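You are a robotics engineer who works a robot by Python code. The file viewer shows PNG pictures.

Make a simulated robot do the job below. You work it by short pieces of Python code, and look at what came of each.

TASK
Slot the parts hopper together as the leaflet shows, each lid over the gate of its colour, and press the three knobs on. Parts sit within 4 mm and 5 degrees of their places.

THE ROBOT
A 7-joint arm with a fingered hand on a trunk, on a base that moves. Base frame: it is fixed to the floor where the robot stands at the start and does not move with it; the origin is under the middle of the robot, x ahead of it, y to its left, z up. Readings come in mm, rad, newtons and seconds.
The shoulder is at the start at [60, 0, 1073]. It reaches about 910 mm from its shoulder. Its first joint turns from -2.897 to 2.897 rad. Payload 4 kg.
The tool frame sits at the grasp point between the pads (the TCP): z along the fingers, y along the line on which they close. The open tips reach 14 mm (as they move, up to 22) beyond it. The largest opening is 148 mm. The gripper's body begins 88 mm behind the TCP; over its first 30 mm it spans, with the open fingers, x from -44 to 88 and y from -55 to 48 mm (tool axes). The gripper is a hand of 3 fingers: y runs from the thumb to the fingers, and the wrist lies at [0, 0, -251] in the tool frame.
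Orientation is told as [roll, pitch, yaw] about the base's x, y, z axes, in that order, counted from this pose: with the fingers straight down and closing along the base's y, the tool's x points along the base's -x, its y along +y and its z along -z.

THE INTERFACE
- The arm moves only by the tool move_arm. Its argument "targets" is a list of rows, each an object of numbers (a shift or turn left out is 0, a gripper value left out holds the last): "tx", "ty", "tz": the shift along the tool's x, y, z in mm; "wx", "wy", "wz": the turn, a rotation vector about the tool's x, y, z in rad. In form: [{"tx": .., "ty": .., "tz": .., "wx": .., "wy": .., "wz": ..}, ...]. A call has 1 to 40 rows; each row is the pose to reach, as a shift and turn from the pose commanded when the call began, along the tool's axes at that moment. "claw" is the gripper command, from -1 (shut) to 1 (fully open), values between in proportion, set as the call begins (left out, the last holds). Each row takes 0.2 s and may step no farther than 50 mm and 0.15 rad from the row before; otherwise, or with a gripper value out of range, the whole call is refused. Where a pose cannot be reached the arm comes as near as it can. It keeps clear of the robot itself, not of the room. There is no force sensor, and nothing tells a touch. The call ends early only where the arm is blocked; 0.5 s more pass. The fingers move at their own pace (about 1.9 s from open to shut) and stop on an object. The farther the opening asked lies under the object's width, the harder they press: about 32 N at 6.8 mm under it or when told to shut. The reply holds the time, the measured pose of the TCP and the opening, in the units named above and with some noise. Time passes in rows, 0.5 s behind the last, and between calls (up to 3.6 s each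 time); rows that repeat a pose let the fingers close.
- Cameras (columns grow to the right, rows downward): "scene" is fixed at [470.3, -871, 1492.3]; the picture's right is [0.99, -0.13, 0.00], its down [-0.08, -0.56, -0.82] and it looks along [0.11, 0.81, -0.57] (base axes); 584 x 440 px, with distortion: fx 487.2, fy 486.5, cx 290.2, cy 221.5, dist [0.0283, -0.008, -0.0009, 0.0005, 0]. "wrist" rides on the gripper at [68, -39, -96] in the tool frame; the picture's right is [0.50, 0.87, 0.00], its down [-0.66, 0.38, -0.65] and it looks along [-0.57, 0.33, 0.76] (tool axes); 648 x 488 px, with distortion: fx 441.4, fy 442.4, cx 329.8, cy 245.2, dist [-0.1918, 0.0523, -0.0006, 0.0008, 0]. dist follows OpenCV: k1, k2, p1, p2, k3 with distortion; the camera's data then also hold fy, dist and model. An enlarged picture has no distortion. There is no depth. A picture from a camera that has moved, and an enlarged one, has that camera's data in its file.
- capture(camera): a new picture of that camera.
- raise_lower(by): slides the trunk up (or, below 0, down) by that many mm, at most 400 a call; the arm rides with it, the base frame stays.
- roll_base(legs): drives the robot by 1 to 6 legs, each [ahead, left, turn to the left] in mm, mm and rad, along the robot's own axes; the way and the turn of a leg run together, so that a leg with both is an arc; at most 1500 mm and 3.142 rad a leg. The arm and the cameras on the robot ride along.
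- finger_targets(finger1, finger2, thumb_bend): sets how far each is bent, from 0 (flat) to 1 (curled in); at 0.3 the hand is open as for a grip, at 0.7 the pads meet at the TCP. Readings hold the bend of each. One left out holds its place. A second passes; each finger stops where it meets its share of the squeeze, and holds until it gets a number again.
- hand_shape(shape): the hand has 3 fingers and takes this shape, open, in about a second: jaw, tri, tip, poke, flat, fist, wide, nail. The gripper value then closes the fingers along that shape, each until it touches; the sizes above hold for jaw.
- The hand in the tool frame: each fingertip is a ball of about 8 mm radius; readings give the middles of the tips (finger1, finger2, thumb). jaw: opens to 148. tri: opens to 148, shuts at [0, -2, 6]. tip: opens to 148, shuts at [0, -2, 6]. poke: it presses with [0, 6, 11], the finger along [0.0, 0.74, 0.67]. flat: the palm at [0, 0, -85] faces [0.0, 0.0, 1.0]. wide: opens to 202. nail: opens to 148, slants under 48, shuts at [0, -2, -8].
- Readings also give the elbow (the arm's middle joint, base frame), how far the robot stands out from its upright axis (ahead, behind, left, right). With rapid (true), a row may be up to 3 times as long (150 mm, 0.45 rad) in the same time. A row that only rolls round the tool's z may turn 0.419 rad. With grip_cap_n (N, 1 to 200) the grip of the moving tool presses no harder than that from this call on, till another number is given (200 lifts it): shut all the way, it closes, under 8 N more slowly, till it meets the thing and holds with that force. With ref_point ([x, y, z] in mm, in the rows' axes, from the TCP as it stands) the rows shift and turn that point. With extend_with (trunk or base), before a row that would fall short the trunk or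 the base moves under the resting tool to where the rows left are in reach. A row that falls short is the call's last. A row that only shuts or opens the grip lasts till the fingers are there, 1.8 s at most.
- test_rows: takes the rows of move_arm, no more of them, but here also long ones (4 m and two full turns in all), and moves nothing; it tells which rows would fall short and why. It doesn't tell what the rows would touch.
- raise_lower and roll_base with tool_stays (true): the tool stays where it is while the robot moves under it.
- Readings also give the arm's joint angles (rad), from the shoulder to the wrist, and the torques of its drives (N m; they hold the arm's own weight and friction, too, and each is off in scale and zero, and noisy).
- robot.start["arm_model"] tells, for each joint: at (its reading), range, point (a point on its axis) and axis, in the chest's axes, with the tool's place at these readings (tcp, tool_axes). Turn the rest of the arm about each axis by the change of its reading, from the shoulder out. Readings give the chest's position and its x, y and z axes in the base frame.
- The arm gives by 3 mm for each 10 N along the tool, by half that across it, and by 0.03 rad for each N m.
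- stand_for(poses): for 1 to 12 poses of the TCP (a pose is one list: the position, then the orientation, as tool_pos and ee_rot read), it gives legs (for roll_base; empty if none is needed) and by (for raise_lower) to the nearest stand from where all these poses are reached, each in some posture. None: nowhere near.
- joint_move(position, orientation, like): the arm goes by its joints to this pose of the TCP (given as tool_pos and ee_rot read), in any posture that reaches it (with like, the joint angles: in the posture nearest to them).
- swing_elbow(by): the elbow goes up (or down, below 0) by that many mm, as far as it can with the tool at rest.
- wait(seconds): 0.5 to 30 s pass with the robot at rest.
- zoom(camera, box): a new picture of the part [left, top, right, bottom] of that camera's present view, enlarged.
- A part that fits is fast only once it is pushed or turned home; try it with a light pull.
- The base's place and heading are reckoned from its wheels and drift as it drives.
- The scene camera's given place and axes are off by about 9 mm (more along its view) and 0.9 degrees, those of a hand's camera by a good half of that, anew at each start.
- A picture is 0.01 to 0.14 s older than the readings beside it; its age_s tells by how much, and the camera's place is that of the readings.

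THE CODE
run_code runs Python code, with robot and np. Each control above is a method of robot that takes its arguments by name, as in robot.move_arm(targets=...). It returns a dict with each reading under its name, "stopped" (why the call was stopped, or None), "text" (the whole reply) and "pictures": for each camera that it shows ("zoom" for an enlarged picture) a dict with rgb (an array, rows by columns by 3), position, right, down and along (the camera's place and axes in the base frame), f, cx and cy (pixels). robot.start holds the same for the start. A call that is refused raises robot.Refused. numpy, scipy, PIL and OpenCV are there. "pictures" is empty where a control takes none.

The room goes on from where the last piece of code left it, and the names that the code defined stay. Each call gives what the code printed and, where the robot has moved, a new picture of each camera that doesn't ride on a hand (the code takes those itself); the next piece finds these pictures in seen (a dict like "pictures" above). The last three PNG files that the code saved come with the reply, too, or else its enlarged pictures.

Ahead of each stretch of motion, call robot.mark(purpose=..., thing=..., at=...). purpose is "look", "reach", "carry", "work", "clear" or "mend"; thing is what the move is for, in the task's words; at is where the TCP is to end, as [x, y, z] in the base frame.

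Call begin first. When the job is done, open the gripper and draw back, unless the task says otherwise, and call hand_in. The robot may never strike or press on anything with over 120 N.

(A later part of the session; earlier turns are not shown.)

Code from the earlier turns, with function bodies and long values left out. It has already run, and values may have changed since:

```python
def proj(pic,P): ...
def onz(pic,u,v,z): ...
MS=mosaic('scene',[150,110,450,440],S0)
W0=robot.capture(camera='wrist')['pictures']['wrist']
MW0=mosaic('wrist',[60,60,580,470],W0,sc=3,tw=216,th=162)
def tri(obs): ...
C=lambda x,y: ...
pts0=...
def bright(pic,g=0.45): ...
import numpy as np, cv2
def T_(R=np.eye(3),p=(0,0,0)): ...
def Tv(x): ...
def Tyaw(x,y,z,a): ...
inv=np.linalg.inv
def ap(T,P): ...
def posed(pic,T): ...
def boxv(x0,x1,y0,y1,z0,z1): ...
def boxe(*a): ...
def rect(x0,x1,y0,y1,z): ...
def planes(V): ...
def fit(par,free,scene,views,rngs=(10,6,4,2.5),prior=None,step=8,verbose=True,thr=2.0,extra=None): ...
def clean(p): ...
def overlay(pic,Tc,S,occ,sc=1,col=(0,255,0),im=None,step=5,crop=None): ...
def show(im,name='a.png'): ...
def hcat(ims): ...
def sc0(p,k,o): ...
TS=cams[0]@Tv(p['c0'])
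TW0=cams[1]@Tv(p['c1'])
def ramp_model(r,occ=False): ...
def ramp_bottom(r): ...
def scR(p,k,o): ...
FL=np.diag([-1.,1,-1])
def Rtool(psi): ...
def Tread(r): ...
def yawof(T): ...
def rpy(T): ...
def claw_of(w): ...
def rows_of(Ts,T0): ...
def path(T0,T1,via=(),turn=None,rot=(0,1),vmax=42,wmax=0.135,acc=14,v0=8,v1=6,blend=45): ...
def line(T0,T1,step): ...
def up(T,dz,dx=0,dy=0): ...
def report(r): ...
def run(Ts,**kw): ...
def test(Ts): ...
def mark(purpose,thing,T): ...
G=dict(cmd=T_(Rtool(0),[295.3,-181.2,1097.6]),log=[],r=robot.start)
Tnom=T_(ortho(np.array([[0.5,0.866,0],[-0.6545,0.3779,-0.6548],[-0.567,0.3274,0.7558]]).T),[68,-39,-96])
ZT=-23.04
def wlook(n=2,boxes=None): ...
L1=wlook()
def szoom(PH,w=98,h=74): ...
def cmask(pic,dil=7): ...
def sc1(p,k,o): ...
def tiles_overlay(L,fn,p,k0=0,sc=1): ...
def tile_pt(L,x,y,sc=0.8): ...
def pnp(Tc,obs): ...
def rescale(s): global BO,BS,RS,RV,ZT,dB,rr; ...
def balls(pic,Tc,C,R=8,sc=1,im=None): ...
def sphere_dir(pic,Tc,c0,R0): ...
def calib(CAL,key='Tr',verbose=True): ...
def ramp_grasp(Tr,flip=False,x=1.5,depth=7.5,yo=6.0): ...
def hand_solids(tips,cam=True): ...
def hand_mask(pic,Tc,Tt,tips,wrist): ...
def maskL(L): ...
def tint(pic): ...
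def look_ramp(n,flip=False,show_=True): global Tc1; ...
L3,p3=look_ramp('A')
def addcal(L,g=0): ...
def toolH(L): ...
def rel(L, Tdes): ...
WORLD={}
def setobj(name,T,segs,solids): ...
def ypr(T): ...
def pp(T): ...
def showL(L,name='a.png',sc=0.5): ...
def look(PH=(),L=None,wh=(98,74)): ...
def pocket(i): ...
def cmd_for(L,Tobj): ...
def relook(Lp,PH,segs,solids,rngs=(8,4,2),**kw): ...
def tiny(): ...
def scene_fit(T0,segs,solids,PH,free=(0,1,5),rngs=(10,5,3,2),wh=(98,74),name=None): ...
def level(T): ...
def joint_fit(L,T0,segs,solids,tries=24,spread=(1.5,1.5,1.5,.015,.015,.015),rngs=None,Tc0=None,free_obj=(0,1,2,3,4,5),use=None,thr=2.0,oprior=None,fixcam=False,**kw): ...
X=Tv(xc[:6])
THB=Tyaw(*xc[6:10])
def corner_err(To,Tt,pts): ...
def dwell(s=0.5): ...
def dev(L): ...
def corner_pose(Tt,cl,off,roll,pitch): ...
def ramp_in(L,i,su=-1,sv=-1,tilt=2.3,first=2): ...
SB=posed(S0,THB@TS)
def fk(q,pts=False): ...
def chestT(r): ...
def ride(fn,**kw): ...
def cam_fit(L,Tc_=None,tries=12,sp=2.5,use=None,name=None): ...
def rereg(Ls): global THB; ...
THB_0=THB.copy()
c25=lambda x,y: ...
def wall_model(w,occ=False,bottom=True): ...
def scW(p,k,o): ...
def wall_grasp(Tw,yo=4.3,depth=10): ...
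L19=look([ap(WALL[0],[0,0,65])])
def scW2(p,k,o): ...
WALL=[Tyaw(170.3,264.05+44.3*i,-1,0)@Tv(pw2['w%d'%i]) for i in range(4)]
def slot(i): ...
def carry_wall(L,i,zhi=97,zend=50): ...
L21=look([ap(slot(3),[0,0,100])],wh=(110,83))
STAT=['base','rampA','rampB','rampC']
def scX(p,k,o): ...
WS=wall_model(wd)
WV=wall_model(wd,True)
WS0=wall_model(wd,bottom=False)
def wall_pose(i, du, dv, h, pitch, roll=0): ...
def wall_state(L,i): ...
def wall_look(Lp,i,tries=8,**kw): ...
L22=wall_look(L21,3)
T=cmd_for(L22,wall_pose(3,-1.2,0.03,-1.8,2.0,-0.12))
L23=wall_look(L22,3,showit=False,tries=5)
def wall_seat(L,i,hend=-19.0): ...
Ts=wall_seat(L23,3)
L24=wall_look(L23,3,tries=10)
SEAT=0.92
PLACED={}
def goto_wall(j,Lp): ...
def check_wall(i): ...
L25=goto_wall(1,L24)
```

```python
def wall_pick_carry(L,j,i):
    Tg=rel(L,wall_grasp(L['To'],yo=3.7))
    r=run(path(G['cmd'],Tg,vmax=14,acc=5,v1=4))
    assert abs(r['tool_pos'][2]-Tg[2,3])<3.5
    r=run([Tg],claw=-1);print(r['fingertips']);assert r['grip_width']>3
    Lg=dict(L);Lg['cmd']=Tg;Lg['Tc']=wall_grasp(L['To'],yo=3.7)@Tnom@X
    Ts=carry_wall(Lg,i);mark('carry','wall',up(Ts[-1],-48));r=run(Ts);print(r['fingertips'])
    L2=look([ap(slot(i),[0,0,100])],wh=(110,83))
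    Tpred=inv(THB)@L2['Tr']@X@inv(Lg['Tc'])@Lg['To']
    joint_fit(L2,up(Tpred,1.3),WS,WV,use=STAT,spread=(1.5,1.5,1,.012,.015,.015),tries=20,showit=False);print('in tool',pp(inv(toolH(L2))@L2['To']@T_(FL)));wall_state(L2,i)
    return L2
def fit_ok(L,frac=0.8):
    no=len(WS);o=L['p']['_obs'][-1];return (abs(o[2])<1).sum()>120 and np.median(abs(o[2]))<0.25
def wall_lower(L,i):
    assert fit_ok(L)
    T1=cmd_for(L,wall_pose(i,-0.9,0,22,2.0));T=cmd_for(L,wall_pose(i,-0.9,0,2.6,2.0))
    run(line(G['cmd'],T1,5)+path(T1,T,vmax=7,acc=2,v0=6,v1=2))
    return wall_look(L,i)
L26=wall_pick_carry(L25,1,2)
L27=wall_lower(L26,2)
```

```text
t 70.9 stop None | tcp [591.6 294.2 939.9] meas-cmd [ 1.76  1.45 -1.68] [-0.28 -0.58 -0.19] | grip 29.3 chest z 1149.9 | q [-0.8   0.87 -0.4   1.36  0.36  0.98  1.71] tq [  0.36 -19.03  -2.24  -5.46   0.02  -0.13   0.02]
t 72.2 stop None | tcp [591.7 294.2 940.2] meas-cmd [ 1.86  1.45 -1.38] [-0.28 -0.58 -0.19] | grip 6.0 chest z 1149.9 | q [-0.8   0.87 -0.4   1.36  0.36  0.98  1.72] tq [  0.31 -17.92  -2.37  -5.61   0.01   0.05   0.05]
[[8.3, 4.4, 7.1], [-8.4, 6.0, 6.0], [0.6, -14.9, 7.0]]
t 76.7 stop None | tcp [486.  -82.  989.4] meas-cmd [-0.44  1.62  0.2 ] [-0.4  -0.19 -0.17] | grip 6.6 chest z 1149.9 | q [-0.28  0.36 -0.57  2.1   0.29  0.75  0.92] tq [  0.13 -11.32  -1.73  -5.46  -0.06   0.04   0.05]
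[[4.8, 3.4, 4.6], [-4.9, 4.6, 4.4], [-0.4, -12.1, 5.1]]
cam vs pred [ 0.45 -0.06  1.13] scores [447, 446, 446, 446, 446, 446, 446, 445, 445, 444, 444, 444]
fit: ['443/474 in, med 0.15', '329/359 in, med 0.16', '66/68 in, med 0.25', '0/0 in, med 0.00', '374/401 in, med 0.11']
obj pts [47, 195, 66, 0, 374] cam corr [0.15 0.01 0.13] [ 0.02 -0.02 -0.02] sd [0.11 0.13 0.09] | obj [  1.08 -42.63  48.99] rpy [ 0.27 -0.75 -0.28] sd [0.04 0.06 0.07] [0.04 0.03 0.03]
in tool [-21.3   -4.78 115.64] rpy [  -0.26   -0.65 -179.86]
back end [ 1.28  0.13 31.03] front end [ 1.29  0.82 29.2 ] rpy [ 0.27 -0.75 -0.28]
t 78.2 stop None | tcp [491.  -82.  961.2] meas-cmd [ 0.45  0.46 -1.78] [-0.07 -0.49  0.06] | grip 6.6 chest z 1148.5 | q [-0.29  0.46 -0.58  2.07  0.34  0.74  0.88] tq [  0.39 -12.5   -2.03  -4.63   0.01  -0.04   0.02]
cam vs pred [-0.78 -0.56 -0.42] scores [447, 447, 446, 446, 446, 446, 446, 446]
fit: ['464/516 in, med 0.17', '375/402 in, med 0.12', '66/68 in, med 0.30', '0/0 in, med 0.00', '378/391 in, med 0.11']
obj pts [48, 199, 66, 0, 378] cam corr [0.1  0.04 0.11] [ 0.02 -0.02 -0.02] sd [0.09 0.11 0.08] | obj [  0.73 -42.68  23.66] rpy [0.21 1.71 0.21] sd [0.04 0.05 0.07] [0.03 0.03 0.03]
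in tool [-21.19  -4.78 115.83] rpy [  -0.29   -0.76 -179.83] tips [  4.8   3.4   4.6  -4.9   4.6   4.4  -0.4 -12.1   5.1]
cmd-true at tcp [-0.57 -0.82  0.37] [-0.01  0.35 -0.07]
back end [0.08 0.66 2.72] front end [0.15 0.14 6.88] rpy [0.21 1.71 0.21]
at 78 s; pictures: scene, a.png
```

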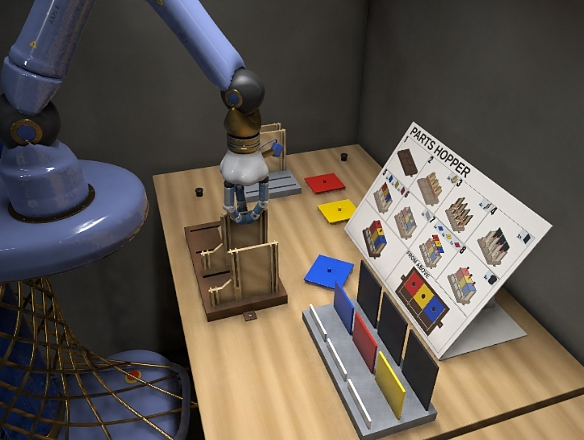

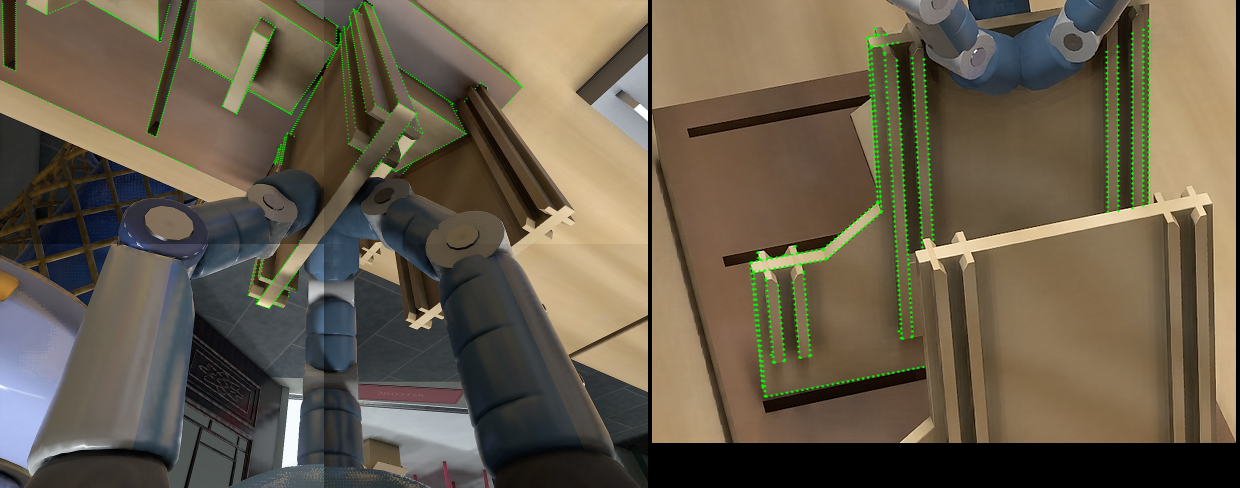

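```python
def shift_cmd(L,d):  # pure translation d (hopper frame) of the commanded pose
    T=L['cmd'].copy();T[:3,3]+=THB[:3,:3]@np.array(d,float);return T
def wall_insert(L,i,maxit=4):
    for it in range(maxit+1):
        b,f=wall_state(L,i)
        if b[2]<-1.0: break
        if it==maxit or b[2]<0.12: print('NOT IN');return L,False
        ok=abs(b[1])<0.3 and -2.2<b[0]<0.2
        h=-1.9 if ok else max(0.8,b[2]-1.5)
        du=(-0.9-b[0])*(0.5 if ok else 0.8)
        T=shift_cmd(L,[du,-b[1]*(0.7 if ok else 0.9),h-b[2]]);run(line(G['cmd'],T,2.3))
        L=relook(L,[ap(slot(i),[0,0,65])],WS,WV,use=STAT,tries=5,spread=(.7,.7,.7,.006,.006,.006),showit=False)
        if not fit_ok(L): print('BAD FIT');return L,False
    Ts=wall_seat(L,i,-18.8);mark('carry','wall',Ts[-1]);run(Ts)
    return wall_look(L,i,tries=10),True
L28,ok=wall_insert(L27,2);tiny()
```

```text
back end [0.08 0.66 2.72] front end [0.15 0.14 6.88] rpy [0.21 1.71 0.21]
t 78.9 stop None | tcp [490.2 -82.4 961.6] meas-cmd [0.32 0.79 0.12] [-0.03 -0.42  0.11] | grip 6.6 chest z 1148.5 | q [-0.28  0.46 -0.58  2.07  0.34  0.74  0.87] tq [  0.86 -11.63  -1.97  -4.9    0.06  -0.01   0.04]
cam vs pred [-1.05  0.72  0.48] scores [451, 451, 451, 451, 451]
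fit: ['450/487 in, med 0.14', '381/404 in, med 0.13', '66/68 in, med 0.24', '0/0 in, med 0.00', '373/388 in, med 0.10']
obj pts [50, 201, 66, 0, 373] cam corr [0.07 0.02 0.08] [ 0.01 -0.01 -0.01] sd [0.08 0.11 0.07] | obj [ -0.25 -43.33  22.89] rpy [0.23 1.62 0.21] sd [0.04 0.05 0.06] [0.03 0.03 0.03]
in tool [-21.15  -4.79 115.78] rpy [  -0.29   -0.77 -179.83] tips [  4.8   3.4   4.6  -4.9   4.6   4.4  -0.4 -12.1   5.1]
cmd-true at tcp [-0.22 -0.64 -0.34] [-0.05  0.42 -0.06]
back end [-0.87  0.03  2.04] front end [-0.81 -0.49  6.  ] rpy [0.23 1.62 0.21]
t 79.6 stop None | tcp [490.5 -82.  957.5] meas-cmd [ 0.63  1.21 -0.03] [ 0.01 -0.3   0.05] | grip 6.6 chest z 1148.5 | q [-0.28  0.47 -0.57  2.07  0.35  0.73  0.87] tq [  0.43 -12.13  -2.24  -4.59   0.04  -0.05   0.05]
cam vs pred [ 2.24  0.42 -1.53] scores [425, 425, 425, 248, 227]
fit: ['443/485 in, med 0.18', '375/398 in, med 0.13', '65/68 in, med 0.25', '0/0 in, med 0.00', '360/376 in, med 0.11']
obj pts [37, 191, 65, 0, 360] cam corr [ 0.09 -0.03  0.06] [ 0.   -0.02 -0.01] sd [0.08 0.11 0.07] | obj [ -0.07 -43.32  18.42] rpy [0.22 1.65 0.2 ] sd [0.04 0.06 0.07] [0.04 0.03 0.03]
in tool [-21.16  -4.78 115.78] rpy [  -0.28   -0.77 -179.83] tips [  4.8   3.4   4.6  -4.9   4.6   4.4  -0.4 -12.1   5.1]
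cmd-true at tcp [-0.46 -0.72  0.2 ] [-0.04  0.4  -0.06]
back end [-0.69  0.01 -2.45] front end [-0.63 -0.47  1.55] rpy [0.22 1.65 0.2 ]
t 81.7 stop None | tcp [487.6 -81.8 940.1] meas-cmd [1.13 1.35 0.17] [-0.2  -0.12 -0.14] | grip 6.6 chest z 1148.5 | q [-0.26  0.49 -0.54  2.12  0.39  0.65  0.84] tq [  0.24 -12.12  -1.98  -4.7   -0.03  -0.01   0.1 ]
cam vs pred [-0.93 -0.66  0.76] scores [371, 371, 371, 371, 371, 371, 371, 371, 369, 304]
fit: ['427/493 in, med 0.27', '374/399 in, med 0.15', '66/69 in, med 0.33', '0/0 in, med 0.00', '289/308 in, med 0.13']
obj pts [34, 186, 66, 0, 289] cam corr [0.09 0.03 0.13] [ 0.02 -0.02 -0.02] sd [0.1  0.12 0.07] | obj [  0.24 -42.9    1.1 ] rpy [-0.06  0.07 -0.18] sd [0.05 0.07 0.07] [0.04 0.03 0.03]
in tool [-20.68  -4.98 115.83] rpy [  -0.4    -1.01 -179.92] tips [  4.8   3.4   4.6  -4.9   4.6   4.4  -0.4 -12.1   5.1]
cmd-true at tcp [-0.87 -0.97 -0.75] [0.2  0.12 0.21]
back end [  0.17  -0.12 -17.86] front end [  0.17   0.31 -17.69] rpy [-0.06  0.07 -0.18]
at 82 s; pictures: scene, a.png
```

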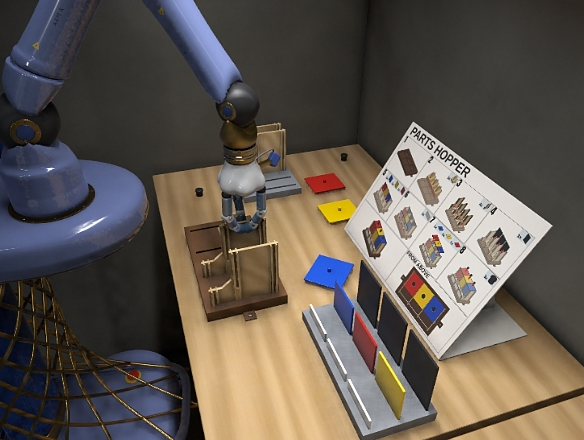

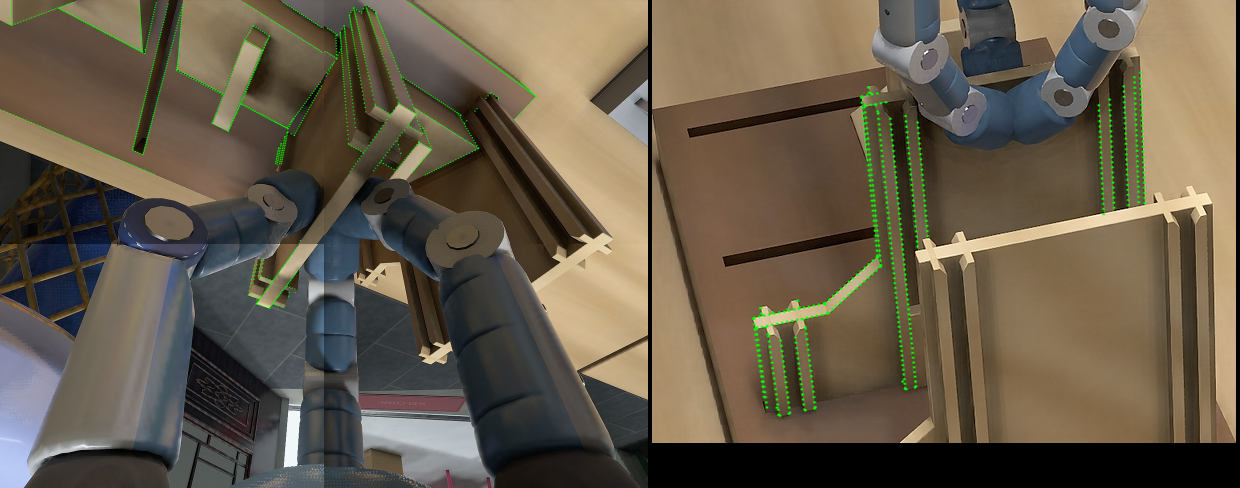

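```python
import io,contextlib
def report(r):
    Tm=Tread(r);D=Tm[:3,3]-G['cmd'][:3,3]
    print('t %.1f%s tcp'%(r['clock'],' STOP '+str(r['stopped']) if r['stopped'] else ''),np.array(r['tool_pos']),'m-c',D,'grip',r['grip_width'],'chest',r['chest position'][2],'tq2,4',r['joint torques'][1],r['joint torques'][3])
_jf_verbose=joint_fit
def joint_fit(L,*a,**k):
    buf=io.StringIO()
    with contextlib.redirect_stdout(buf): T=_jf_verbose(L,*a,**k)
    G['lastfit']=buf.getvalue();ln=G['lastfit'].split('\n')
    ob=L['p']['_obs'];no=len(a[1])
    print(' fit',ln[0].split('scores')[1][:26],'obj in',[('%d/%d'%(((o[0]<no)&(abs(o[2])<1)).sum(),(o[0]<no).sum())) for o in ob],'|',pp(T))
    return T
def relook(Lp,PH,segs,solids,wh=(98,74),**kw):
    L=look(PH,wh=wh);Tc0=Lp['Tc']@inv(Lp['cmd']@Tnom)@(L['cmd']@Tnom)
    Tc1_=Lp['Tc']@inv(Lp['Tr'])@L['Tr']
    if np.linalg.norm(Tc0[:3,3]-Tc1_[:3,3])>2.5: Tc0=Tc1_
    joint_fit(L,Tc0@inv(Lp['Tc'])@Lp['To'],segs,solids,Tc0=Tc0,**kw)
    print('   in tool',pp(inv(toolH(L))@L['To']@T_(FL)))
    return L
setobj('s2',L28['To'],WS0,WV)
L29=goto_wall(2,L28);check_wall(2)
assert np.linalg.norm(L29['To'][:3,3]-WALL[2][:3,3])<1 and fit_ok(L29)
L30=wall_pick_carry(L29,2,1)
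L31=wall_lower(L30,1)
```

```text
t 83.1 tcp [487.7 -81.8 940.2] m-c [1.23 1.35 0.27] grip 29.1 chest 1148.5 tq2,4 -11.95 -4.38
t 86.5 tcp [583.2 339.  967.7] m-c [ 0.96  2.32 -0.34] grip 29.6 chest 1148.5 tq2,4 -19.6 -5.75
 fit  [389, 389, 389, 389, 389] obj in ['81/88', '161/172', '19/21', '0/0', '386/393'] | [170.1  352.24  -1.  ] rpy [ 0.02 -0.    0.07]
expected [170.02 352.17  -1.  ] rpy [ 0.07 -0.    0.03]
fit: ['368/380 in, med 0.14']
scene fit [  0.39 -43.13   0.92] rpy [0.09 0.   0.  ] moved [ 0.34 -0.11  0.  ]
t 87.5 tcp [583.7 337.8 940.3] m-c [ 2.06  1.68 -0.4 ] grip 29.6 chest 1148.5 tq2,4 -18.59 -5.97
t 88.8 tcp [584.2 337.8 939.8] m-c [ 2.56  1.68 -0.9 ] grip 6.2 chest 1148.5 tq2,4 -19.09 -5.78
[[7.8, 5.0, 6.5], [-10.1, 6.4, 6.5], [0.1, -14.2, 7.4]]
t 93.1 tcp [473.5   1.2 987. ] m-c [ 1.92  0.7  -0.38] grip 7.0 chest 1148.8 tq2,4 -9.96 -5.01
[[3.2, 4.5, 3.8], [-5.2, 5.2, 3.7], [0.4, -11.3, 5.3]]
 fit  [410, 408, 408, 408, 408, obj in ['45/48', '192/213', '62/67', '0/0', '346/371'] | [ 2.77 41.78 47.42] rpy [ 0.28 -0.97 -0.38]
in tool [-20.76  -3.56 115.09] rpy [  -0.11   -0.92 -179.5 ]
back end [ 3.03 -1.6  29.73] front end [ 3.05 -0.69 27.36] rpy [ 0.28 -0.97 -0.38]
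t 94.6 tcp [475.    3.4 961.5] m-c [ 0.9   0.31 -1.15] grip 7.0 chest 1148.8 tq2,4 -11.51 -4.5
 fit  [412, 412, 412, 412, 412, obj in ['42/47', '206/220', '63/67', '0/0', '349/362'] | [ 0.14 43.8  23.85] rpy [0.26 1.76 0.1 ]
   in tool [-20.56  -3.57 115.15] rpy [  -0.12   -1.04 -179.47]
back end [-0.52  0.99  2.83] front end [-0.45  0.74  7.13] rpy [0.26 1.76 0.1 ]
at 95 s; pictures: scene, a.png
```

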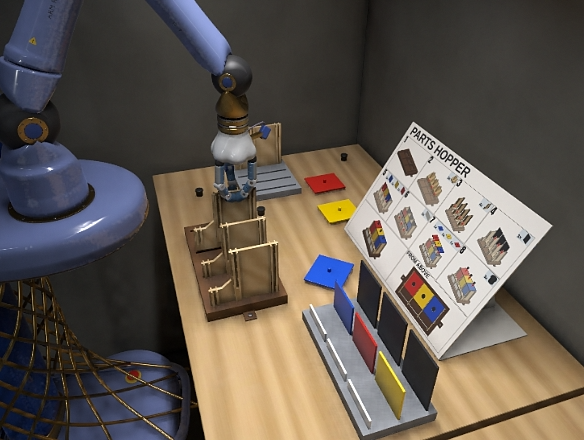

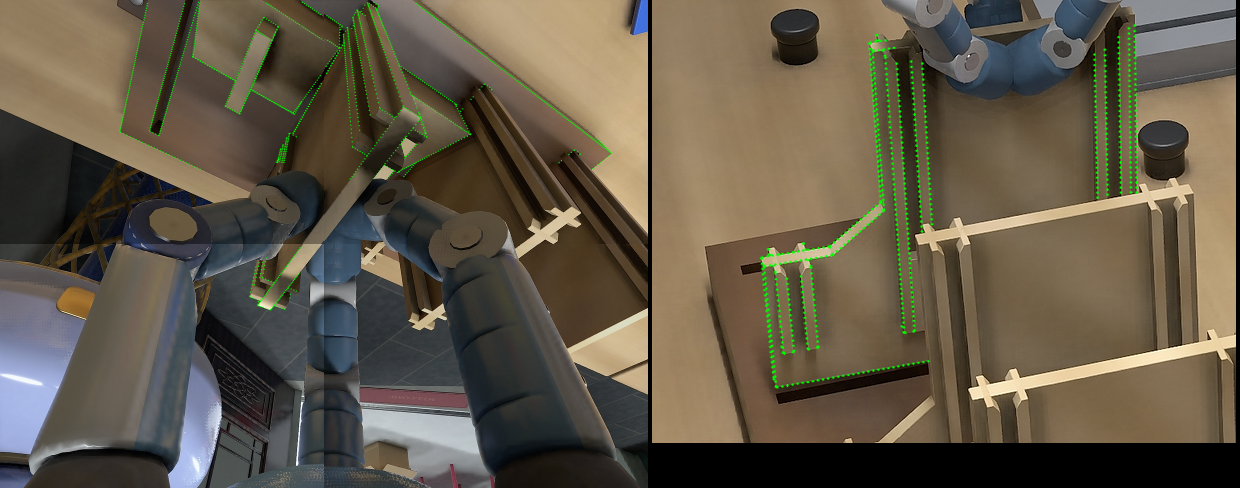

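```python
def wall_look(Lp,i,tries=8,showit=False,**kw):
    L=relook(Lp,[ap(slot(i),[0,0,65])],WS,WV,use=STAT,tries=tries,spread=(.7,.7,.7,.006,.006,.006),showit=showit,**kw);wall_state(L,i);return L
L32,ok=wall_insert(L31,1);tiny()
```

```text
back end [-0.52  0.99  2.83] front end [-0.45  0.74  7.13] rpy [0.26 1.76 0.1 ]
t 95.3 tcp [475.7   4.2 962.1] m-c [1.74 2.04 0.95] grip 7.0 chest 1148.8 tq2,4 -10.68 -4.65
 fit  [413, 413, 413, 413, 413] obj in ['44/47', '200/216', '63/67', '0/0', '337/356'] | [-0.01 43.   22.87] rpy [0.31 1.72 0.13]
   in tool [-20.56  -3.57 115.26] rpy [  -0.14   -1.06 -179.47]
back end [-0.66  0.24  1.91] front end [-0.6  -0.07  6.1 ] rpy [0.31 1.72 0.13]
t 95.9 tcp [475.1   4.6 957. ] m-c [ 1.22  2.63 -0.34] grip 7.0 chest 1148.8 tq2,4 -11.17 -4.62
 fit  [401, 401, 401, 401, 401] obj in ['39/44', '181/206', '64/67', '0/0', '340/351'] | [ 0.34 43.43 19.14] rpy [0.27 1.68 0.07]
   in tool [-20.47  -3.51 115.19] rpy [  -0.09   -1.09 -179.41]
back end [-0.29  0.58 -1.77] front end [-0.23  0.42  2.32] rpy [0.27 1.68 0.07]
t 97.8 tcp [471.8   2.3 939.8] m-c [1.65 0.89 0.77] grip 6.9 chest 1148.8 tq2,4 -11.18 -3.65
 fit  [339, 339, 339, 337, 337, obj in ['26/32', '184/202', '59/66', '0/0', '262/283'] | [-0.16 43.12  0.94] rpy [0.47 0.   0.18]
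   in tool [-19.78  -4.6  114.95] rpy [  -0.74   -1.38 -179.55]
back end [ -0.21   0.47 -17.93] front end [ -0.21   0.03 -17.93] rpy [0.47 0.   0.18]
at 98 s; pictures: scene
```

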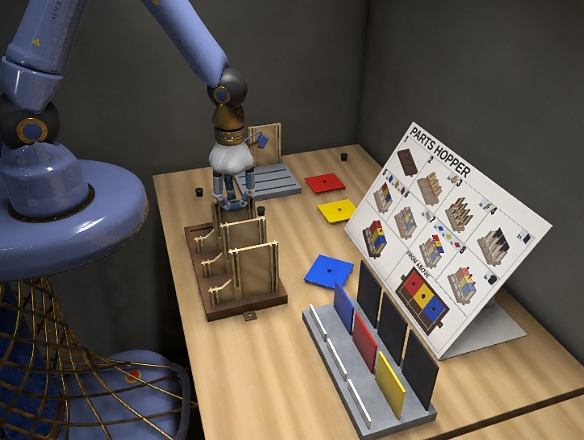

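```python
setobj('s1',L32['To'],WS0,WV)
L33=goto_wall(3,L32);check_wall(1)
assert np.linalg.norm(L33['To'][:3,3]-WALL[3][:3,3])<1 and fit_ok(L33)
L34=wall_pick_carry(L33,3,0)
L35=wall_lower(L34,0);showL(L35)
```

```text
t 99.3 tcp [471.8   2.5 939.6] m-c [1.65 1.09 0.57] grip 29.9 chest 1148.8 tq2,4 -11.22 -4.2
t 102.7 tcp [575.6 382.4 967.2] m-c [ 1.37  2.36 -0.85] grip 30.3 chest 1148.5 tq2,4 -20.18 -5.8
 fit  [350, 350, 349, 348, 348] obj in ['81/85', '158/169', '20/21', '0/0', '367/384'] | [170.25 396.66  -1.  ] rpy [ 0.1  -0.    0.05]
expected [170.   396.03  -1.  ] rpy [-0.05  0.    0.  ]
fit: ['346/356 in, med 0.14']
scene fit [-0.29 43.12  0.92] rpy [0.08 0.   0.  ] moved [-0.34  0.1   0.  ]
t 103.6 tcp [575.8 381.3 940.3] m-c [ 2.53  2.17 -0.97] grip 30.3 chest 1148.5 tq2,4 -20.28 -5.58
t 104.9 tcp [576.  381.3 940.6] m-c [ 2.73  2.17 -0.67] grip 8.1 chest 1148.5 tq2,4 -19.28 -5.84
[[8.7, 4.7, 6.9], [-11.8, 7.6, 4.6], [0.4, -13.6, 6.4]]
t 109.0 tcp [454.3  86.7 990.1] m-c [0.59 1.22 0.24] grip 7.3 chest 1148.3 tq2,4 -9.05 -5.38
[[2.6, 5.5, 5.0], [-6.5, 5.4, 3.6], [0.3, -11.0, 4.9]]
 fit  [379, 379, 378, 378, 378, obj in ['42/50', '193/210', '61/69', '0/0', '325/359'] | [ -1.39 128.99  48.88] rpy [-0.34 -0.62 -1.79]
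in tool [-21.89  -3.65 115.56] rpy [   0.12   -0.55 -178.24]
back end [-1.28 -2.36 30.77] front end [-1.2   2.   29.25] rpy [-0.34 -0.62 -1.79]
t 110.7 tcp [460.6  89.3 964.2] m-c [0.47 2.44 0.47] grip 7.3 chest 1148.3 tq2,4 -10.73 -4.48
 fit  [324, 324, 322, 322, 321, obj in ['37/56', '146/215', '60/65', '0/0', '315/337'] | [  0.88 129.48  23.91] rpy [ 0.32  1.7  -0.19]
   in tool [-20.41  -4.11 115.36] rpy [  -0.09   -1.17 -178.49]
back end [0.24 0.3  2.97] front end [0.3  0.76 7.12] rpy [ 0.32  1.7  -0.19]
at 111 s; pictures: scene, a.png
```

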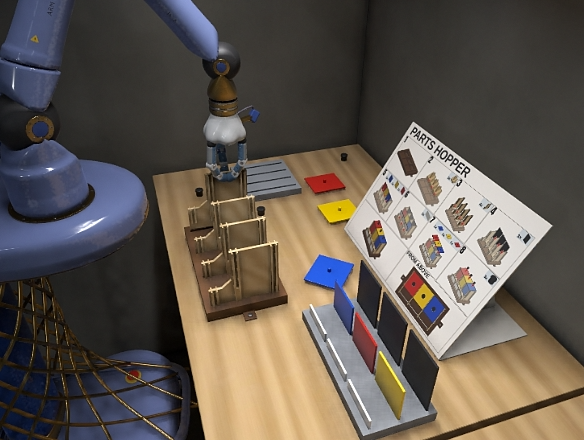

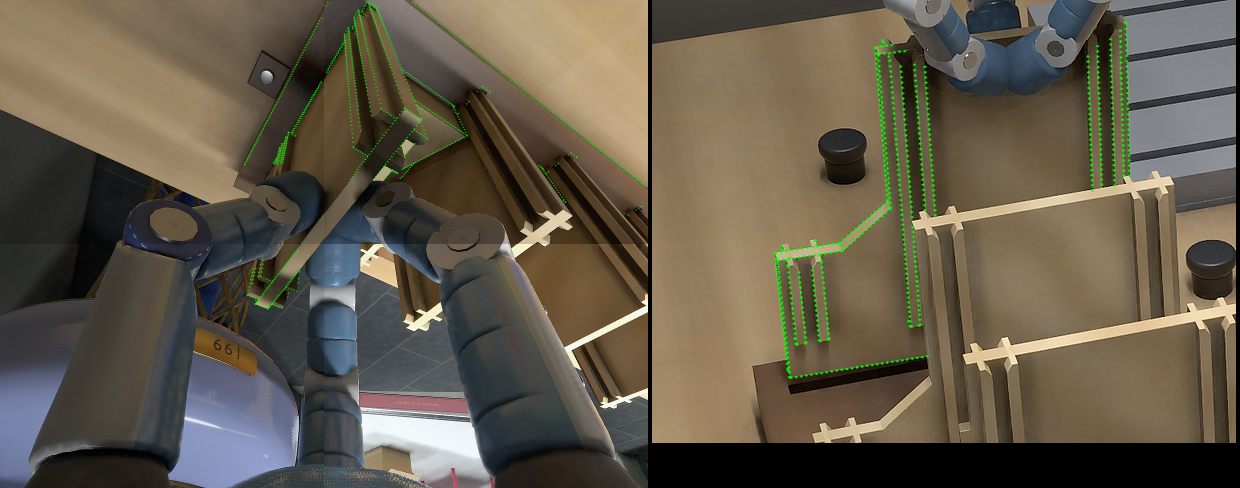

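```python
STAT=['base','rampA','rampB','rampC','s1','s2','s3']
for L in (L34,L35):
    joint_fit(L,L['To'],WS,WV,use=STAT,tries=10,spread=(.7,.7,.7,.006,.006,.006),showit=False);print(G['lastfit'].split('\n')[1]);print('in tool',pp(inv(toolH(L))@L['To']@T_(FL)));wall_state(L,0)
L=L35
show(hcat([overlay(L['tiles'][0],*L['sc'](L['p'],0,1),step=9,crop=(400,0,648,488)),overlay(L['tiles'][1],*L['sc'](L['p'],1,1),step=9)]),'a.png')
```

```text
fit  [389, 388, 388, 388, 387, obj in ['44/50', '185/210', '57/65', '0/0', '327/358'] | [ -1.42 128.81  49.24] rpy [-0.17 -0.64 -1.74]
fit: ['118/129 in, med 0.14', '727/825 in, med 0.30', '57/67 in, med 0.32', '42/42 in, med 0.19', '327/359 in, med 0.12']
in tool [-21.99  -3.58 115.95] rpy [   0.09   -0.58 -178.22]
back end [-1.3  -2.43 31.15] front end [-1.22  1.81 29.59] rpy [-0.17 -0.64 -1.74]
 fit  [401, 400, 400, 399, 399, obj in ['45/50', '191/214', '57/66', '0/0', '316/339'] | [  1.08 129.01  24.12] rpy [ 0.    1.58 -0.49]
fit: ['102/113 in, med 0.15', '746/824 in, med 0.21', '57/69 in, med 0.21', '89/91 in, med 0.19', '316/339 in, med 0.11']
in tool [-21.69  -3.61 115.89] rpy [   0.1    -0.72 -178.14]
back end [ 0.48 -0.64  3.33] front end [0.54 0.56 7.18] rpy [ 0.    1.58 -0.49]
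at 111 s; pictures: a.png
```

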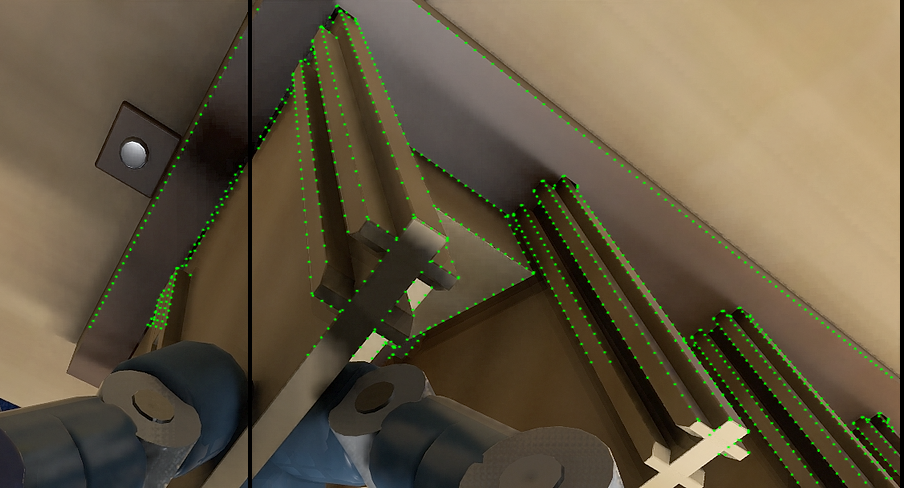

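```python
T=cmd_for(L35,wall_pose(0,-0.7,0,1.7,1.6));run(line(G['cmd'],T,2.3))
L36=wall_look(L35,0)
L37,ok=wall_insert(L36,0);tiny()
```

```text
t 111.3 tcp [459.9  88.8 961.7] m-c [ 0.93  1.87 -0.43] grip 7.3 chest 1148.3 tq2,4 -10.6 -4.9
 fit  [404, 404, 404, 404, 404, obj in ['47/50', '190/215', '59/67', '0/0', '315/334'] | [  0.08 128.23  23.  ] rpy [-0.01  1.56  0.02]
   in tool [-21.7   -3.61 115.91] rpy [   0.1    -0.72 -178.13]
back end [-0.51 -0.8   2.23] front end [-0.46 -0.86  6.04] rpy [-0.01  1.56  0.02]
back end [-0.51 -0.8   2.23] front end [-0.46 -0.86  6.04] rpy [-0.01  1.56  0.02]
t 111.7 tcp [459.3  88.6 961.4] m-c [0.77 1.01 0.71] grip 7.3 chest 1148.3 tq2,4 -10.73 -4.64
 fit  [398, 398, 398, 398, 398] obj in ['44/50', '195/215', '59/67', '0/0', '318/336'] | [ -0.69 128.63  21.42] rpy [-0.02  1.56  0.02]
   in tool [-21.71  -3.59 115.91] rpy [   0.11   -0.71 -178.14]
back end [-1.28 -0.42  0.64] front end [-1.23 -0.46  4.45] rpy [-0.02  1.56  0.02]
t 112.4 tcp [459.2  90.5 961. ] m-c [0.44 2.49 0.15] grip 7.3 chest 1148.3 tq2,4 -11.35 -4.85
 fit  [397, 397, 396, 396, 396] obj in ['47/51', '191/213', '58/67', '0/0', '312/334'] | [ -0.15 129.76  21.23] rpy [ 0.    1.56 -0.02]
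   in tool [-21.71  -3.61 115.94] rpy [   0.09   -0.73 -178.11]
back end [-0.74  0.68  0.46] front end [-0.69  0.72  4.27] rpy [ 0.    1.56 -0.02]
t 112.8 tcp [458.8  89.8 960.5] m-c [ 0.05  2.41 -0.69] grip 7.3 chest 1148.3 tq2,4 -11.25 -4.42
 fit  [400, 400, 400, 399, 399] obj in ['45/49', '184/213', '59/67', '0/0', '318/338'] | [ -0.2  129.07  21.96] rpy [-0.01  1.56  0.  ]
   in tool [-21.72  -3.58 115.94] rpy [   0.11   -0.72 -178.12]
back end [-0.78  0.01  1.19] front end [-0.73  0.01  4.98] rpy [-0.01  1.56  0.  ]
t 113.6 tcp [459.7  89.5 957.3] m-c [ 1.01  2.13 -0.79] grip 7.3 chest 1148.3 tq2,4 -10.56 -4.58
 fit  [380, 380, 379, 379, 378] obj in ['36/42', '176/201', '58/67', '0/0', '309/330'] | [  0.04 129.1   18.78] rpy [ 0.    1.56 -0.02]
   in tool [-21.67  -3.62 115.94] rpy [   0.09   -0.74 -178.11]
back end [-0.55  0.02 -2.  ] front end [-0.5   0.07  1.81] rpy [ 0.    1.56 -0.02]
t 115.5 tcp [456.4  89.  941.3] m-c [0.9  2.17 1.21] grip 7.6 chest 1148.4 tq2,4 -10.36 -3.78
 fit  [333, 333, 333, 333, 332, obj in ['36/38', '179/202', '61/67', '0/0', '242/268'] | [  0.07 129.11   1.03] rpy [ 0.43 -0.01  0.04]
   in tool [-20.94  -4.21 115.88] rpy [  -0.19   -1.12 -177.89]
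back end [  0.02   0.23 -17.82] front end [  0.02   0.15 -17.85] rpy [ 0.43 -0.01  0.04]
at 116 s; pictures: scene
```

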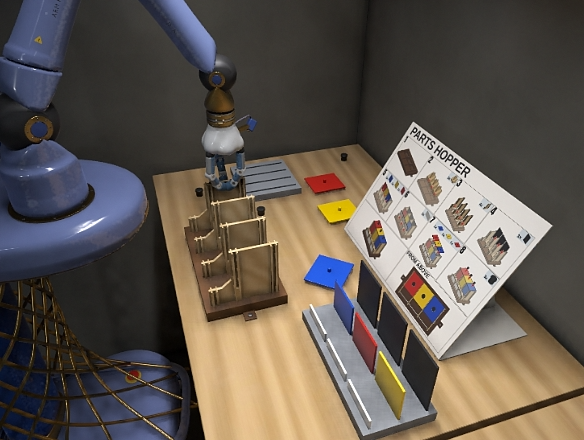

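```python
setobj('s0',L37['To'],WS0,WV)
MSh=posed(MS,TS);MW0h=posed(MW0,TW0)
for k in ['rackP_c','lip0_a','lip0_b','gb','back0']:
    a,b=pts0[k];print(k,*tri([(MSh,a),(MW0h,b)]))
zl,zg,zb_,zr_=17.2,66.3,100.8,-3.1
for n,uvs,z in [('lip',[(157,367),(167,365),(248,544),(259,542),(263,573),(273,571),(368,783),(381,780),(386,816),(398,813),(512,1065),(526,1062)],zl),('gate',[(311,219),(319,217),(414,388),(425,386),(431,416),(442,414),(551,617),(563,614),(572,650),(584,647),(714,890),(729,886)],zg),('back',[(464,102),(473,100),(578,266),(590,263),(598,292),(609,290),(732,486),(745,483),(755,517),(767,514),(916,747),(931,743)],zb_),('rack',[(113,405),(477,1151),(918,1009)],zr_)]:
    print(n,np.array([onz(MSh,*C(*uv),z)[:2] for uv in uvs]).ravel())
tiny()
```

```text
rackP_c [  96.37 -198.05   -3.15] [0.11 0.11]
lip0_a [ 108.37 -205.38   17.08] [0.1 0.1]
lip0_b [ 111.77 -284.14   17.44] [0. 0.]
gb [ 158.74 -205.52   66.24] [0.26 0.26]
back0 [ 208.22 -205.57  100.78] [0.13 0.13]
lip [ 108.24 -205.58  111.58 -205.75  108.45 -283.63  111.86 -283.94  108.51 -295.47  111.6  -295.69  107.95 -374.    111.74 -374.21  108.26 -385.47  111.75
 -385.6   108.03 -463.71  111.72 -464.07]
gate [ 158.47 -205.88  161.21 -205.81  158.66 -283.6   162.06 -283.87  158.67 -295.5   162.04 -295.78  158.23 -373.74  161.76 -373.82  158.49 -385.63  161.98
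 -385.73  157.72 -463.61  161.78 -463.76]
back [ 208.08 -205.75  211.16 -205.75  207.71 -284.14  211.61 -284.1   208.19 -295.79  211.58 -296.04  207.56 -374.27  211.39 -374.41  207.87 -385.9   211.4
 -385.97  207.71 -463.74  211.82 -463.86]
rack [  96.25 -198.2    96.7  -471.31  223.93 -471.43]
at 116 s; pictures: none, as the robot has not moved
```

```python
rackP=boxv(96.3,223.9,-471.4,-198.1,ZT,-3.1)
# panel frame: origin middle of the top edge, x = normal (u), y along the width, z up
def panel_model(t,w,h,occ=False,bottom=True):
    if occ: return [boxv(-t/2,t/2,-w/2,w/2,-h,0)]
    S=boxe(-t/2,t/2,-w/2,w/2,-h,0)
    return S if bottom else S[S[:,:,2].max(1)>-h+1e-6]
KIND={'l':(110,17.2,36),'g':(160,66.3,85),'b':(209.8,100.8,120)}
pk={}
for k,(u,z,h) in KIND.items():
    pk['d'+k]=np.array([3.7,78.3,z])
    for j in range(3): pk[k+str(j)]=np.zeros(6)
def panelT(p,k,j): return Tyaw(KIND[k][0],-244.8-90*j,p['d'+k][2],0)@Tv(p[k+str(j)])
def scP(p,i,o):
    S=[rect(96.3,223.9,-471.4,-198.1,-3.1)];O=[planes(rackP)]
    for k in KIND:
        for j in range(3):
            T=panelT(p,k,j);t,w,_=p['d'+k];S.append(ap(T,panel_model(t,w,KIND[k][2],bottom=False)))
            if o: O+=[planes(ap(T,v)) for v in panel_model(t,w,KIND[k][2],True)]
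    return VP[i][1],np.concatenate(S),O
m=np.zeros(MW0['rgb'].shape[:2],np.uint8);cv2.fillPoly(m,[np.array([[0,640],[60,730],[210,1230],[0,1230]])],1);MW0['mask']=m>0
VP=[(MS,TS),(MW0,TW0)]+[(L['tiles'][i],L['Tc']) for L in (L1,L3) for i in (0,2)]+[(L21['tiles'][1],L21['Tc'])]
for L in (L1,):maskL(L)
pk=fit(pk,['dl','dg','db']+[(k+str(j),[0,1,4]) for k in KIND for j in range(3)],scP,[v[0] for v in VP],rngs=(3,2,1.5),step=6,prior={k+str(j):(0,np.r_[.5,.5,1,1,.01,1]) for k in KIND for j in range(3)})
print(pk['dl'],pk['dg'],pk['db']);print([np.r_[pk[k+str(j)][:2],np.degrees(pk[k+str(j)][4])] for k in KIND for j in range(3)])
show(overlay(MS,*scP(pk,0,1),crop=(880,880,1760,1980),step=9),'a.png')
for k in KIND: print(k,[ap(THB,panelT(pk,k,j)[:3,3]) for j in range(3)])
```

```text
fit: ['1576/1662 in, med 0.16', '348/474 in, med 0.29', '150/235 in, med 0.22', '23/23 in, med 0.49', '64/93 in, med 0.36', '35/78 in, med 0.56', '195/197 in, med 0.36']
[ 3.8  78.26 17.76] [ 3.79 78.04 67.38] [  3.76  77.89 101.11]
[array([-0.08, -0.14, -0.15]), array([-0.15, -0.15, -0.07]), array([-0.26,  0.09, -0.19]), array([-0.25, -0.2 , -0.05]), array([-0.3 , -0.01, -0.13]), array([-0.48, -0.32,  0.  ]), array([ 0.09, -0.01, -0.01]), array([ 0.  , -0.2 ,  0.07]), array([-0.01, -0.14,  0.01])]
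l [array([ 608.59, -261.12,  841.89]), array([ 624.83, -349.66,  841.89]), array([ 640.98, -437.95,  841.89])]
g [array([ 657.61, -252.15,  891.51]), array([ 673.82, -340.49,  891.51]), array([ 690.01, -429.34,  891.51])]
b [array([ 706.88, -242.88,  925.24]), array([ 723.13, -331.59,  925.24]), array([ 739.42, -420.05,  925.24])]
at 116 s; pictures: a.png
```

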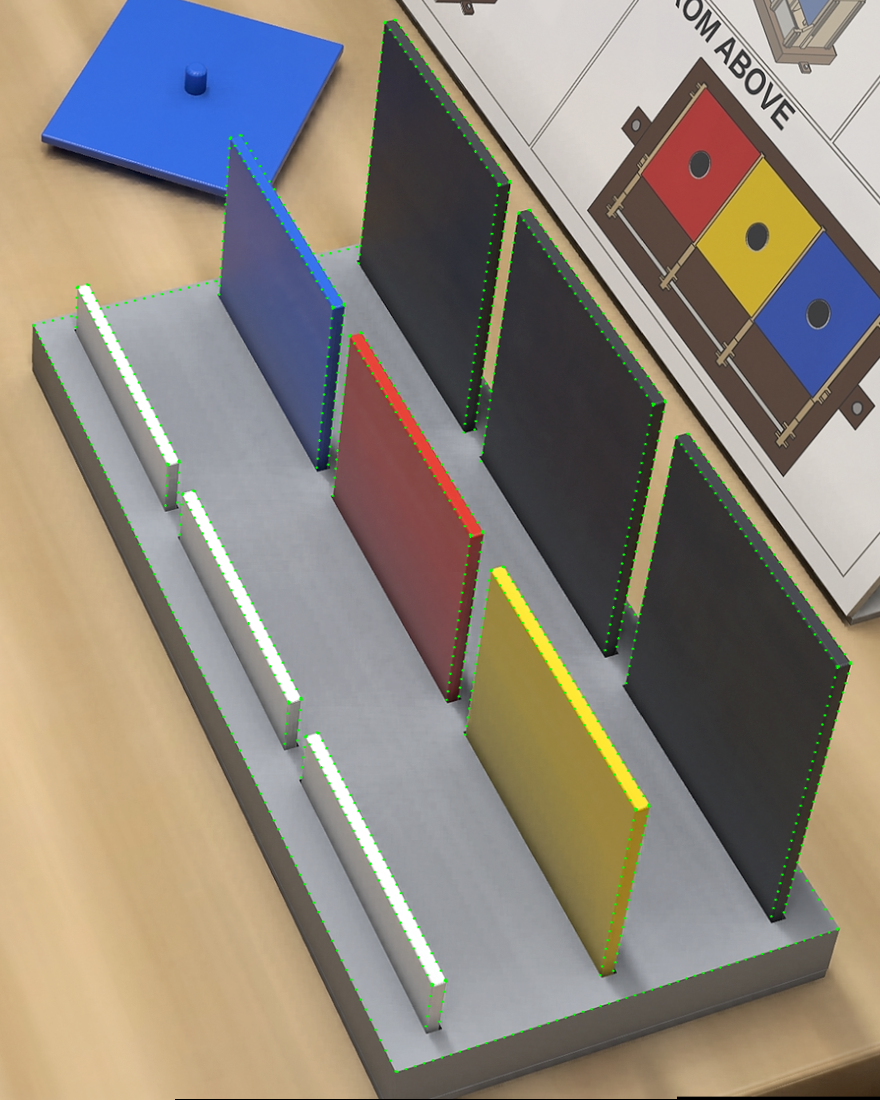

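```python
fp=lambda z:np.concatenate([np.linspace(a,b,30) for a,b in zip([[-240,-260,z],[290,-260,z],[290,-560,z],[-240,-560,z]],[[290,-260,z],[290,-560,z],[-240,-560,z],[-240,-260,z]])])
ims=[]
for L,TH in ((L21,THB),(L32,THB)):
    f=posed(bright(L['full'],.55),TH@L['Tc']);im=f['rgb'].copy()
    P=fp(0);P=P[(P-f['position'])@f['along']>0.6*np.linalg.norm(P-f['position'],axis=1)]
    for q in proj(f,P): cv2.circle(im,(int(q[0]),int(q[1])),1,(0,255,0),-1)
    ims.append(im)
f=posed(bright(W0,.5),THB_0@TW0);im=f['rgb'].copy();P=fp(0);P=P[(P-f['position'])@f['along']>0.7*np.linalg.norm(P-f['position'],axis=1)]
show(hcat(ims),'a.png')
print([onz(SB,*uv,801) for uv in [(400,437),(584,394)]])
```

```text
[array([ 698.3 , -482.35,  801.  ]), array([1025.61, -447.96,  801.  ])]
at 116 s; pictures: a.png
```

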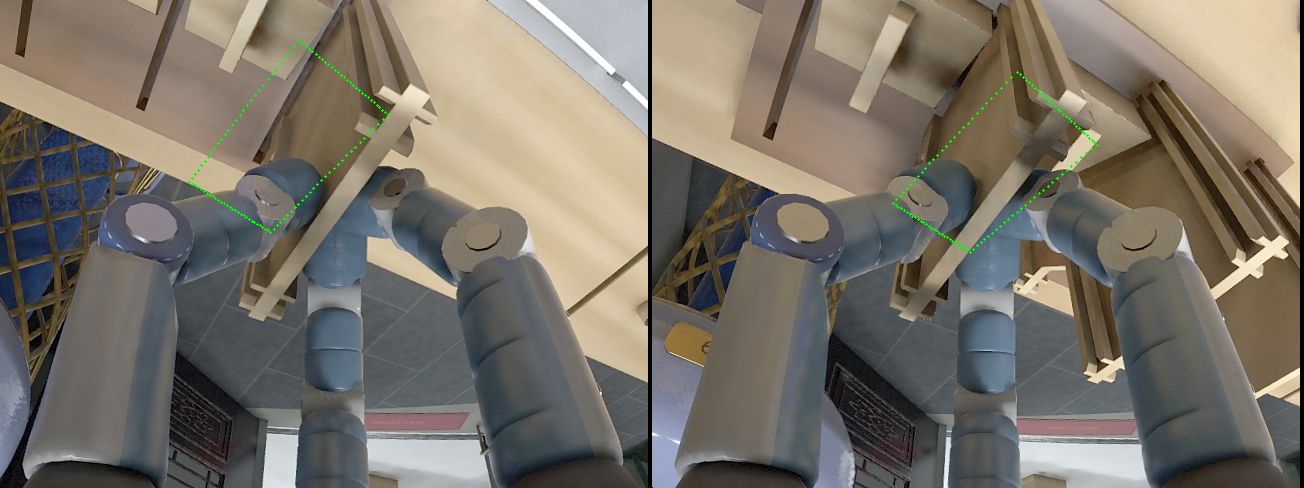

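```python
PD={k:np.array([pk['d'+k][0],pk['d'+k][1],h]) for k,h in (('l',36.8),('g',86.2),('b',120.))}
PANEL={k+str(j):panelT(pk,k,j) for k in KIND for j in range(3)}
PS={k:panel_model(*PD[k]) for k in PD};PS0={k:panel_model(*PD[k],bottom=False) for k in PD};PV={k:panel_model(*PD[k],True) for k in PD}
setobj('rackP',np.eye(4),rect(96.3,223.9,-471.4,-198.1,-3.1),[rackP])
for n,T in PANEL.items(): setobj(n,T,PS0[n[0]],PV[n[0]])
def panel_grasp(Tp,yo=3.2,depth=10): return Tp@T_(Rtool(-np.pi/2),[0,0,-depth+6])@T_(p=[0,yo,0])
Tg=level(THB@panel_grasp(PANEL['b0']));print(Tg[:3,3],rpy(Tg))
mark('clear','wall',up(G['cmd'],35));r=run([G['cmd']],claw=claw_of(26))
Tw=up(Tg,55,10,290);c=G['cmd'][:3,3]
Ts=path(G['cmd'],Tw,via=[c+[0,0,55]],rot=(.17,1),v0=5,v1=8,blend=28,wmax=.145)
mark('reach','back panel',Tg);r=run(Ts)
r=ride(robot.roll_base,legs=[[-10,-290,0]])
check_wall(0)
L38=look();cam_fit(L38,name='a.png');rereg([L38])
```

```text
[ 710.03 -242.3   921.24] [  0.     0.   -79.56]
t 116.9 tcp [458.   88.7 939.8] m-c [ 2.5   1.87 -0.29] grip 26.1 chest 1148.3 tq2,4 -11.04 -4.27
t 120.6 tcp [721.3  48.9 977.1] m-c [1.27 1.2  0.86] grip 26.1 chest 1148.3 tq2,4 -19.75 -6.48
t 123.2 tcp [ 712.9 -240.2  977.3] m-c [2.41 1.48 2.26] grip 26.1 chest 1147.1 tq2,4 -20.14 -6.37
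robot [46.6, -289.8, 0.006] chest [46.8, -290.6, 1147.1] [-584.0, 6.0]
fit: ['315/330 in, med 0.12']
scene fit [  0.11 129.2    0.92] rpy [0.07 0.   0.  ] moved [0.06 0.15 0.  ]
cam fit scores [216, 216, 214, 214, 212, 208, 189, 163] of 285 corr [-0.99 -2.24 -1.34] [-0.22  0.07  0.01] sd [0.2  0.3  0.21]
THB [457.42 -41.79 823.24] 10.45
at 123 s; pictures: scene, a.png
```

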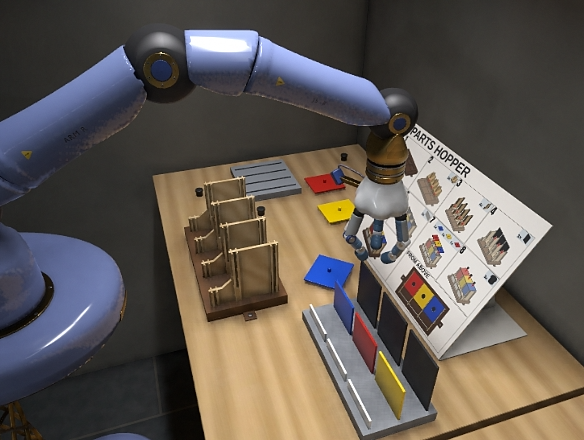

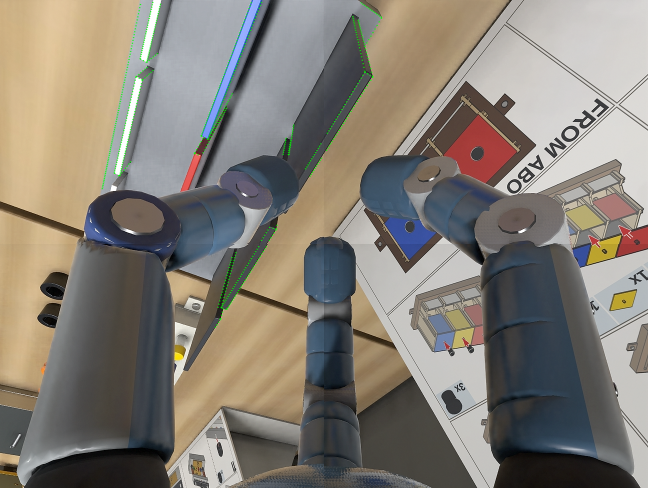

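```python
Tc38=L38['Tc'].copy();zp=szoom(PANEL['b0'][:3,3]+[-20,0,-45],120,90);hand_mask(zp,TS,toolH(L38),L38['r']['fingertips'],False)
VP=[(MS,TS),(zp,TS),(MW0,TW0),(L21['tiles'][1],L21['Tc'])]+[(t,None) for t in L38['tiles']]
def scP2(p,i,o):
    T,S,O=scP(p,i,o);return (Tc38@Tv(p['c']) if T is None else T),S,O
pk2=clean(pk);pk2['c']=np.zeros(6)
pk2=fit(pk2,['c','dl','dg','db']+[(k+str(j),[0,1,4]) for k in KIND for j in range(3)],scP2,[v[0] for v in VP],rngs=(4,3,2,1.5),step=6,prior={'c':(0,np.r_[1,1,1,.004,.004,.004]),**{k+str(j):(0,np.r_[.5,.5,1,1,.01,1]) for k in KIND for j in range(3)}})
print(pk2['dl'],pk2['dg'],pk2['db'],pk2['c'][:3]);print([np.r_[pk2[k+str(j)][:2],np.degrees(pk2[k+str(j)][4])] for k in KIND for j in range(3)])
L38['Tc']=Tc38@Tv(pk2['c']);rereg([L38])
PANEL={k+str(j):panelT(pk2,k,j) for k in KIND for j in range(3)}
for n,T in PANEL.items(): setobj(n,T,PS0[n[0]],PV[n[0]])
Tg=rel(L38,panel_grasp(PANEL['b0']));print(Tg[:3,3]-G['cmd'][:3,3],rpy(Tg))
r=run(path(G['cmd'],Tg,via=[Tg[:3,3]+[0,0,28]],rot=(0,.5),vmax=18,acc=5,v1=4,blend=15))
WORLD.pop('b0')
L39=look([PANEL['b0'][:3,3]+[0,0,-45]]);joint_fit(L39,PANEL['b0'],PS0['b'],PV['b'],free_obj=(0,1,4),tries=5,spread=(.4,.4,.4,.004,.004,.004),oprior=[.5,.5,.5,.01,.01,.005]);print('in tool',pp(inv(toolH(L39))@L39['To']@T_(FL)),r['fingertips'])
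```

```text
fit: ['1567/1659 in, med 0.14', '561/592 in, med 0.12', '340/473 in, med 0.46', '195/197 in, med 0.24', '313/392 in, med 0.26', '75/101 in, med 0.38', '87/89 in, med 0.19', '0/0 in, med 0.00']
[ 3.78 78.01 17.58] [ 3.83 77.88 67.18] [  3.71  77.94 101.15] [ 0.1  -0.04  0.29]
[array([-0.04, -0.16,  0.18]), array([-0.11, -0.09, -0.19]), array([-0.2 , -0.1 , -0.03]), array([-0.14, -0.13, -0.03]), array([-0.19,  0.04, -0.09]), array([-0.39, -0.3 ,  0.03]), array([ 0.07, -0.09,  0.02]), array([-0.  , -0.23,  0.07]), array([-0.03, -0.18,  0.03])]
THB [457.22 -41.77 823.49] 10.47
[ -0.27  -2.23 -55.49] [ -0.3    0.49 -79.48]
t 124.5 tcp [ 712.1 -241.8  921.3] m-c [1.89 2.11 1.75] grip 26.1 chest 1147.1 tq2,4 -20.99 -5.92
 fit  [110, 110, 110, 110, 110] obj in ['4/7', '45/78', '25/37', '0/0', '96/96'] | [ 209.99 -244.9   101.15] rpy [0.   0.07 0.  ]
in tool [-0.46 -2.71 -4.53] rpy [  0.15  -0.16 -89.94] [[18.4, 11.7, 5.7], [-18.4, 10.5, 5.8], [-0.3, -21.6, 6.0]]
at 125 s; pictures: scene, a.png
```

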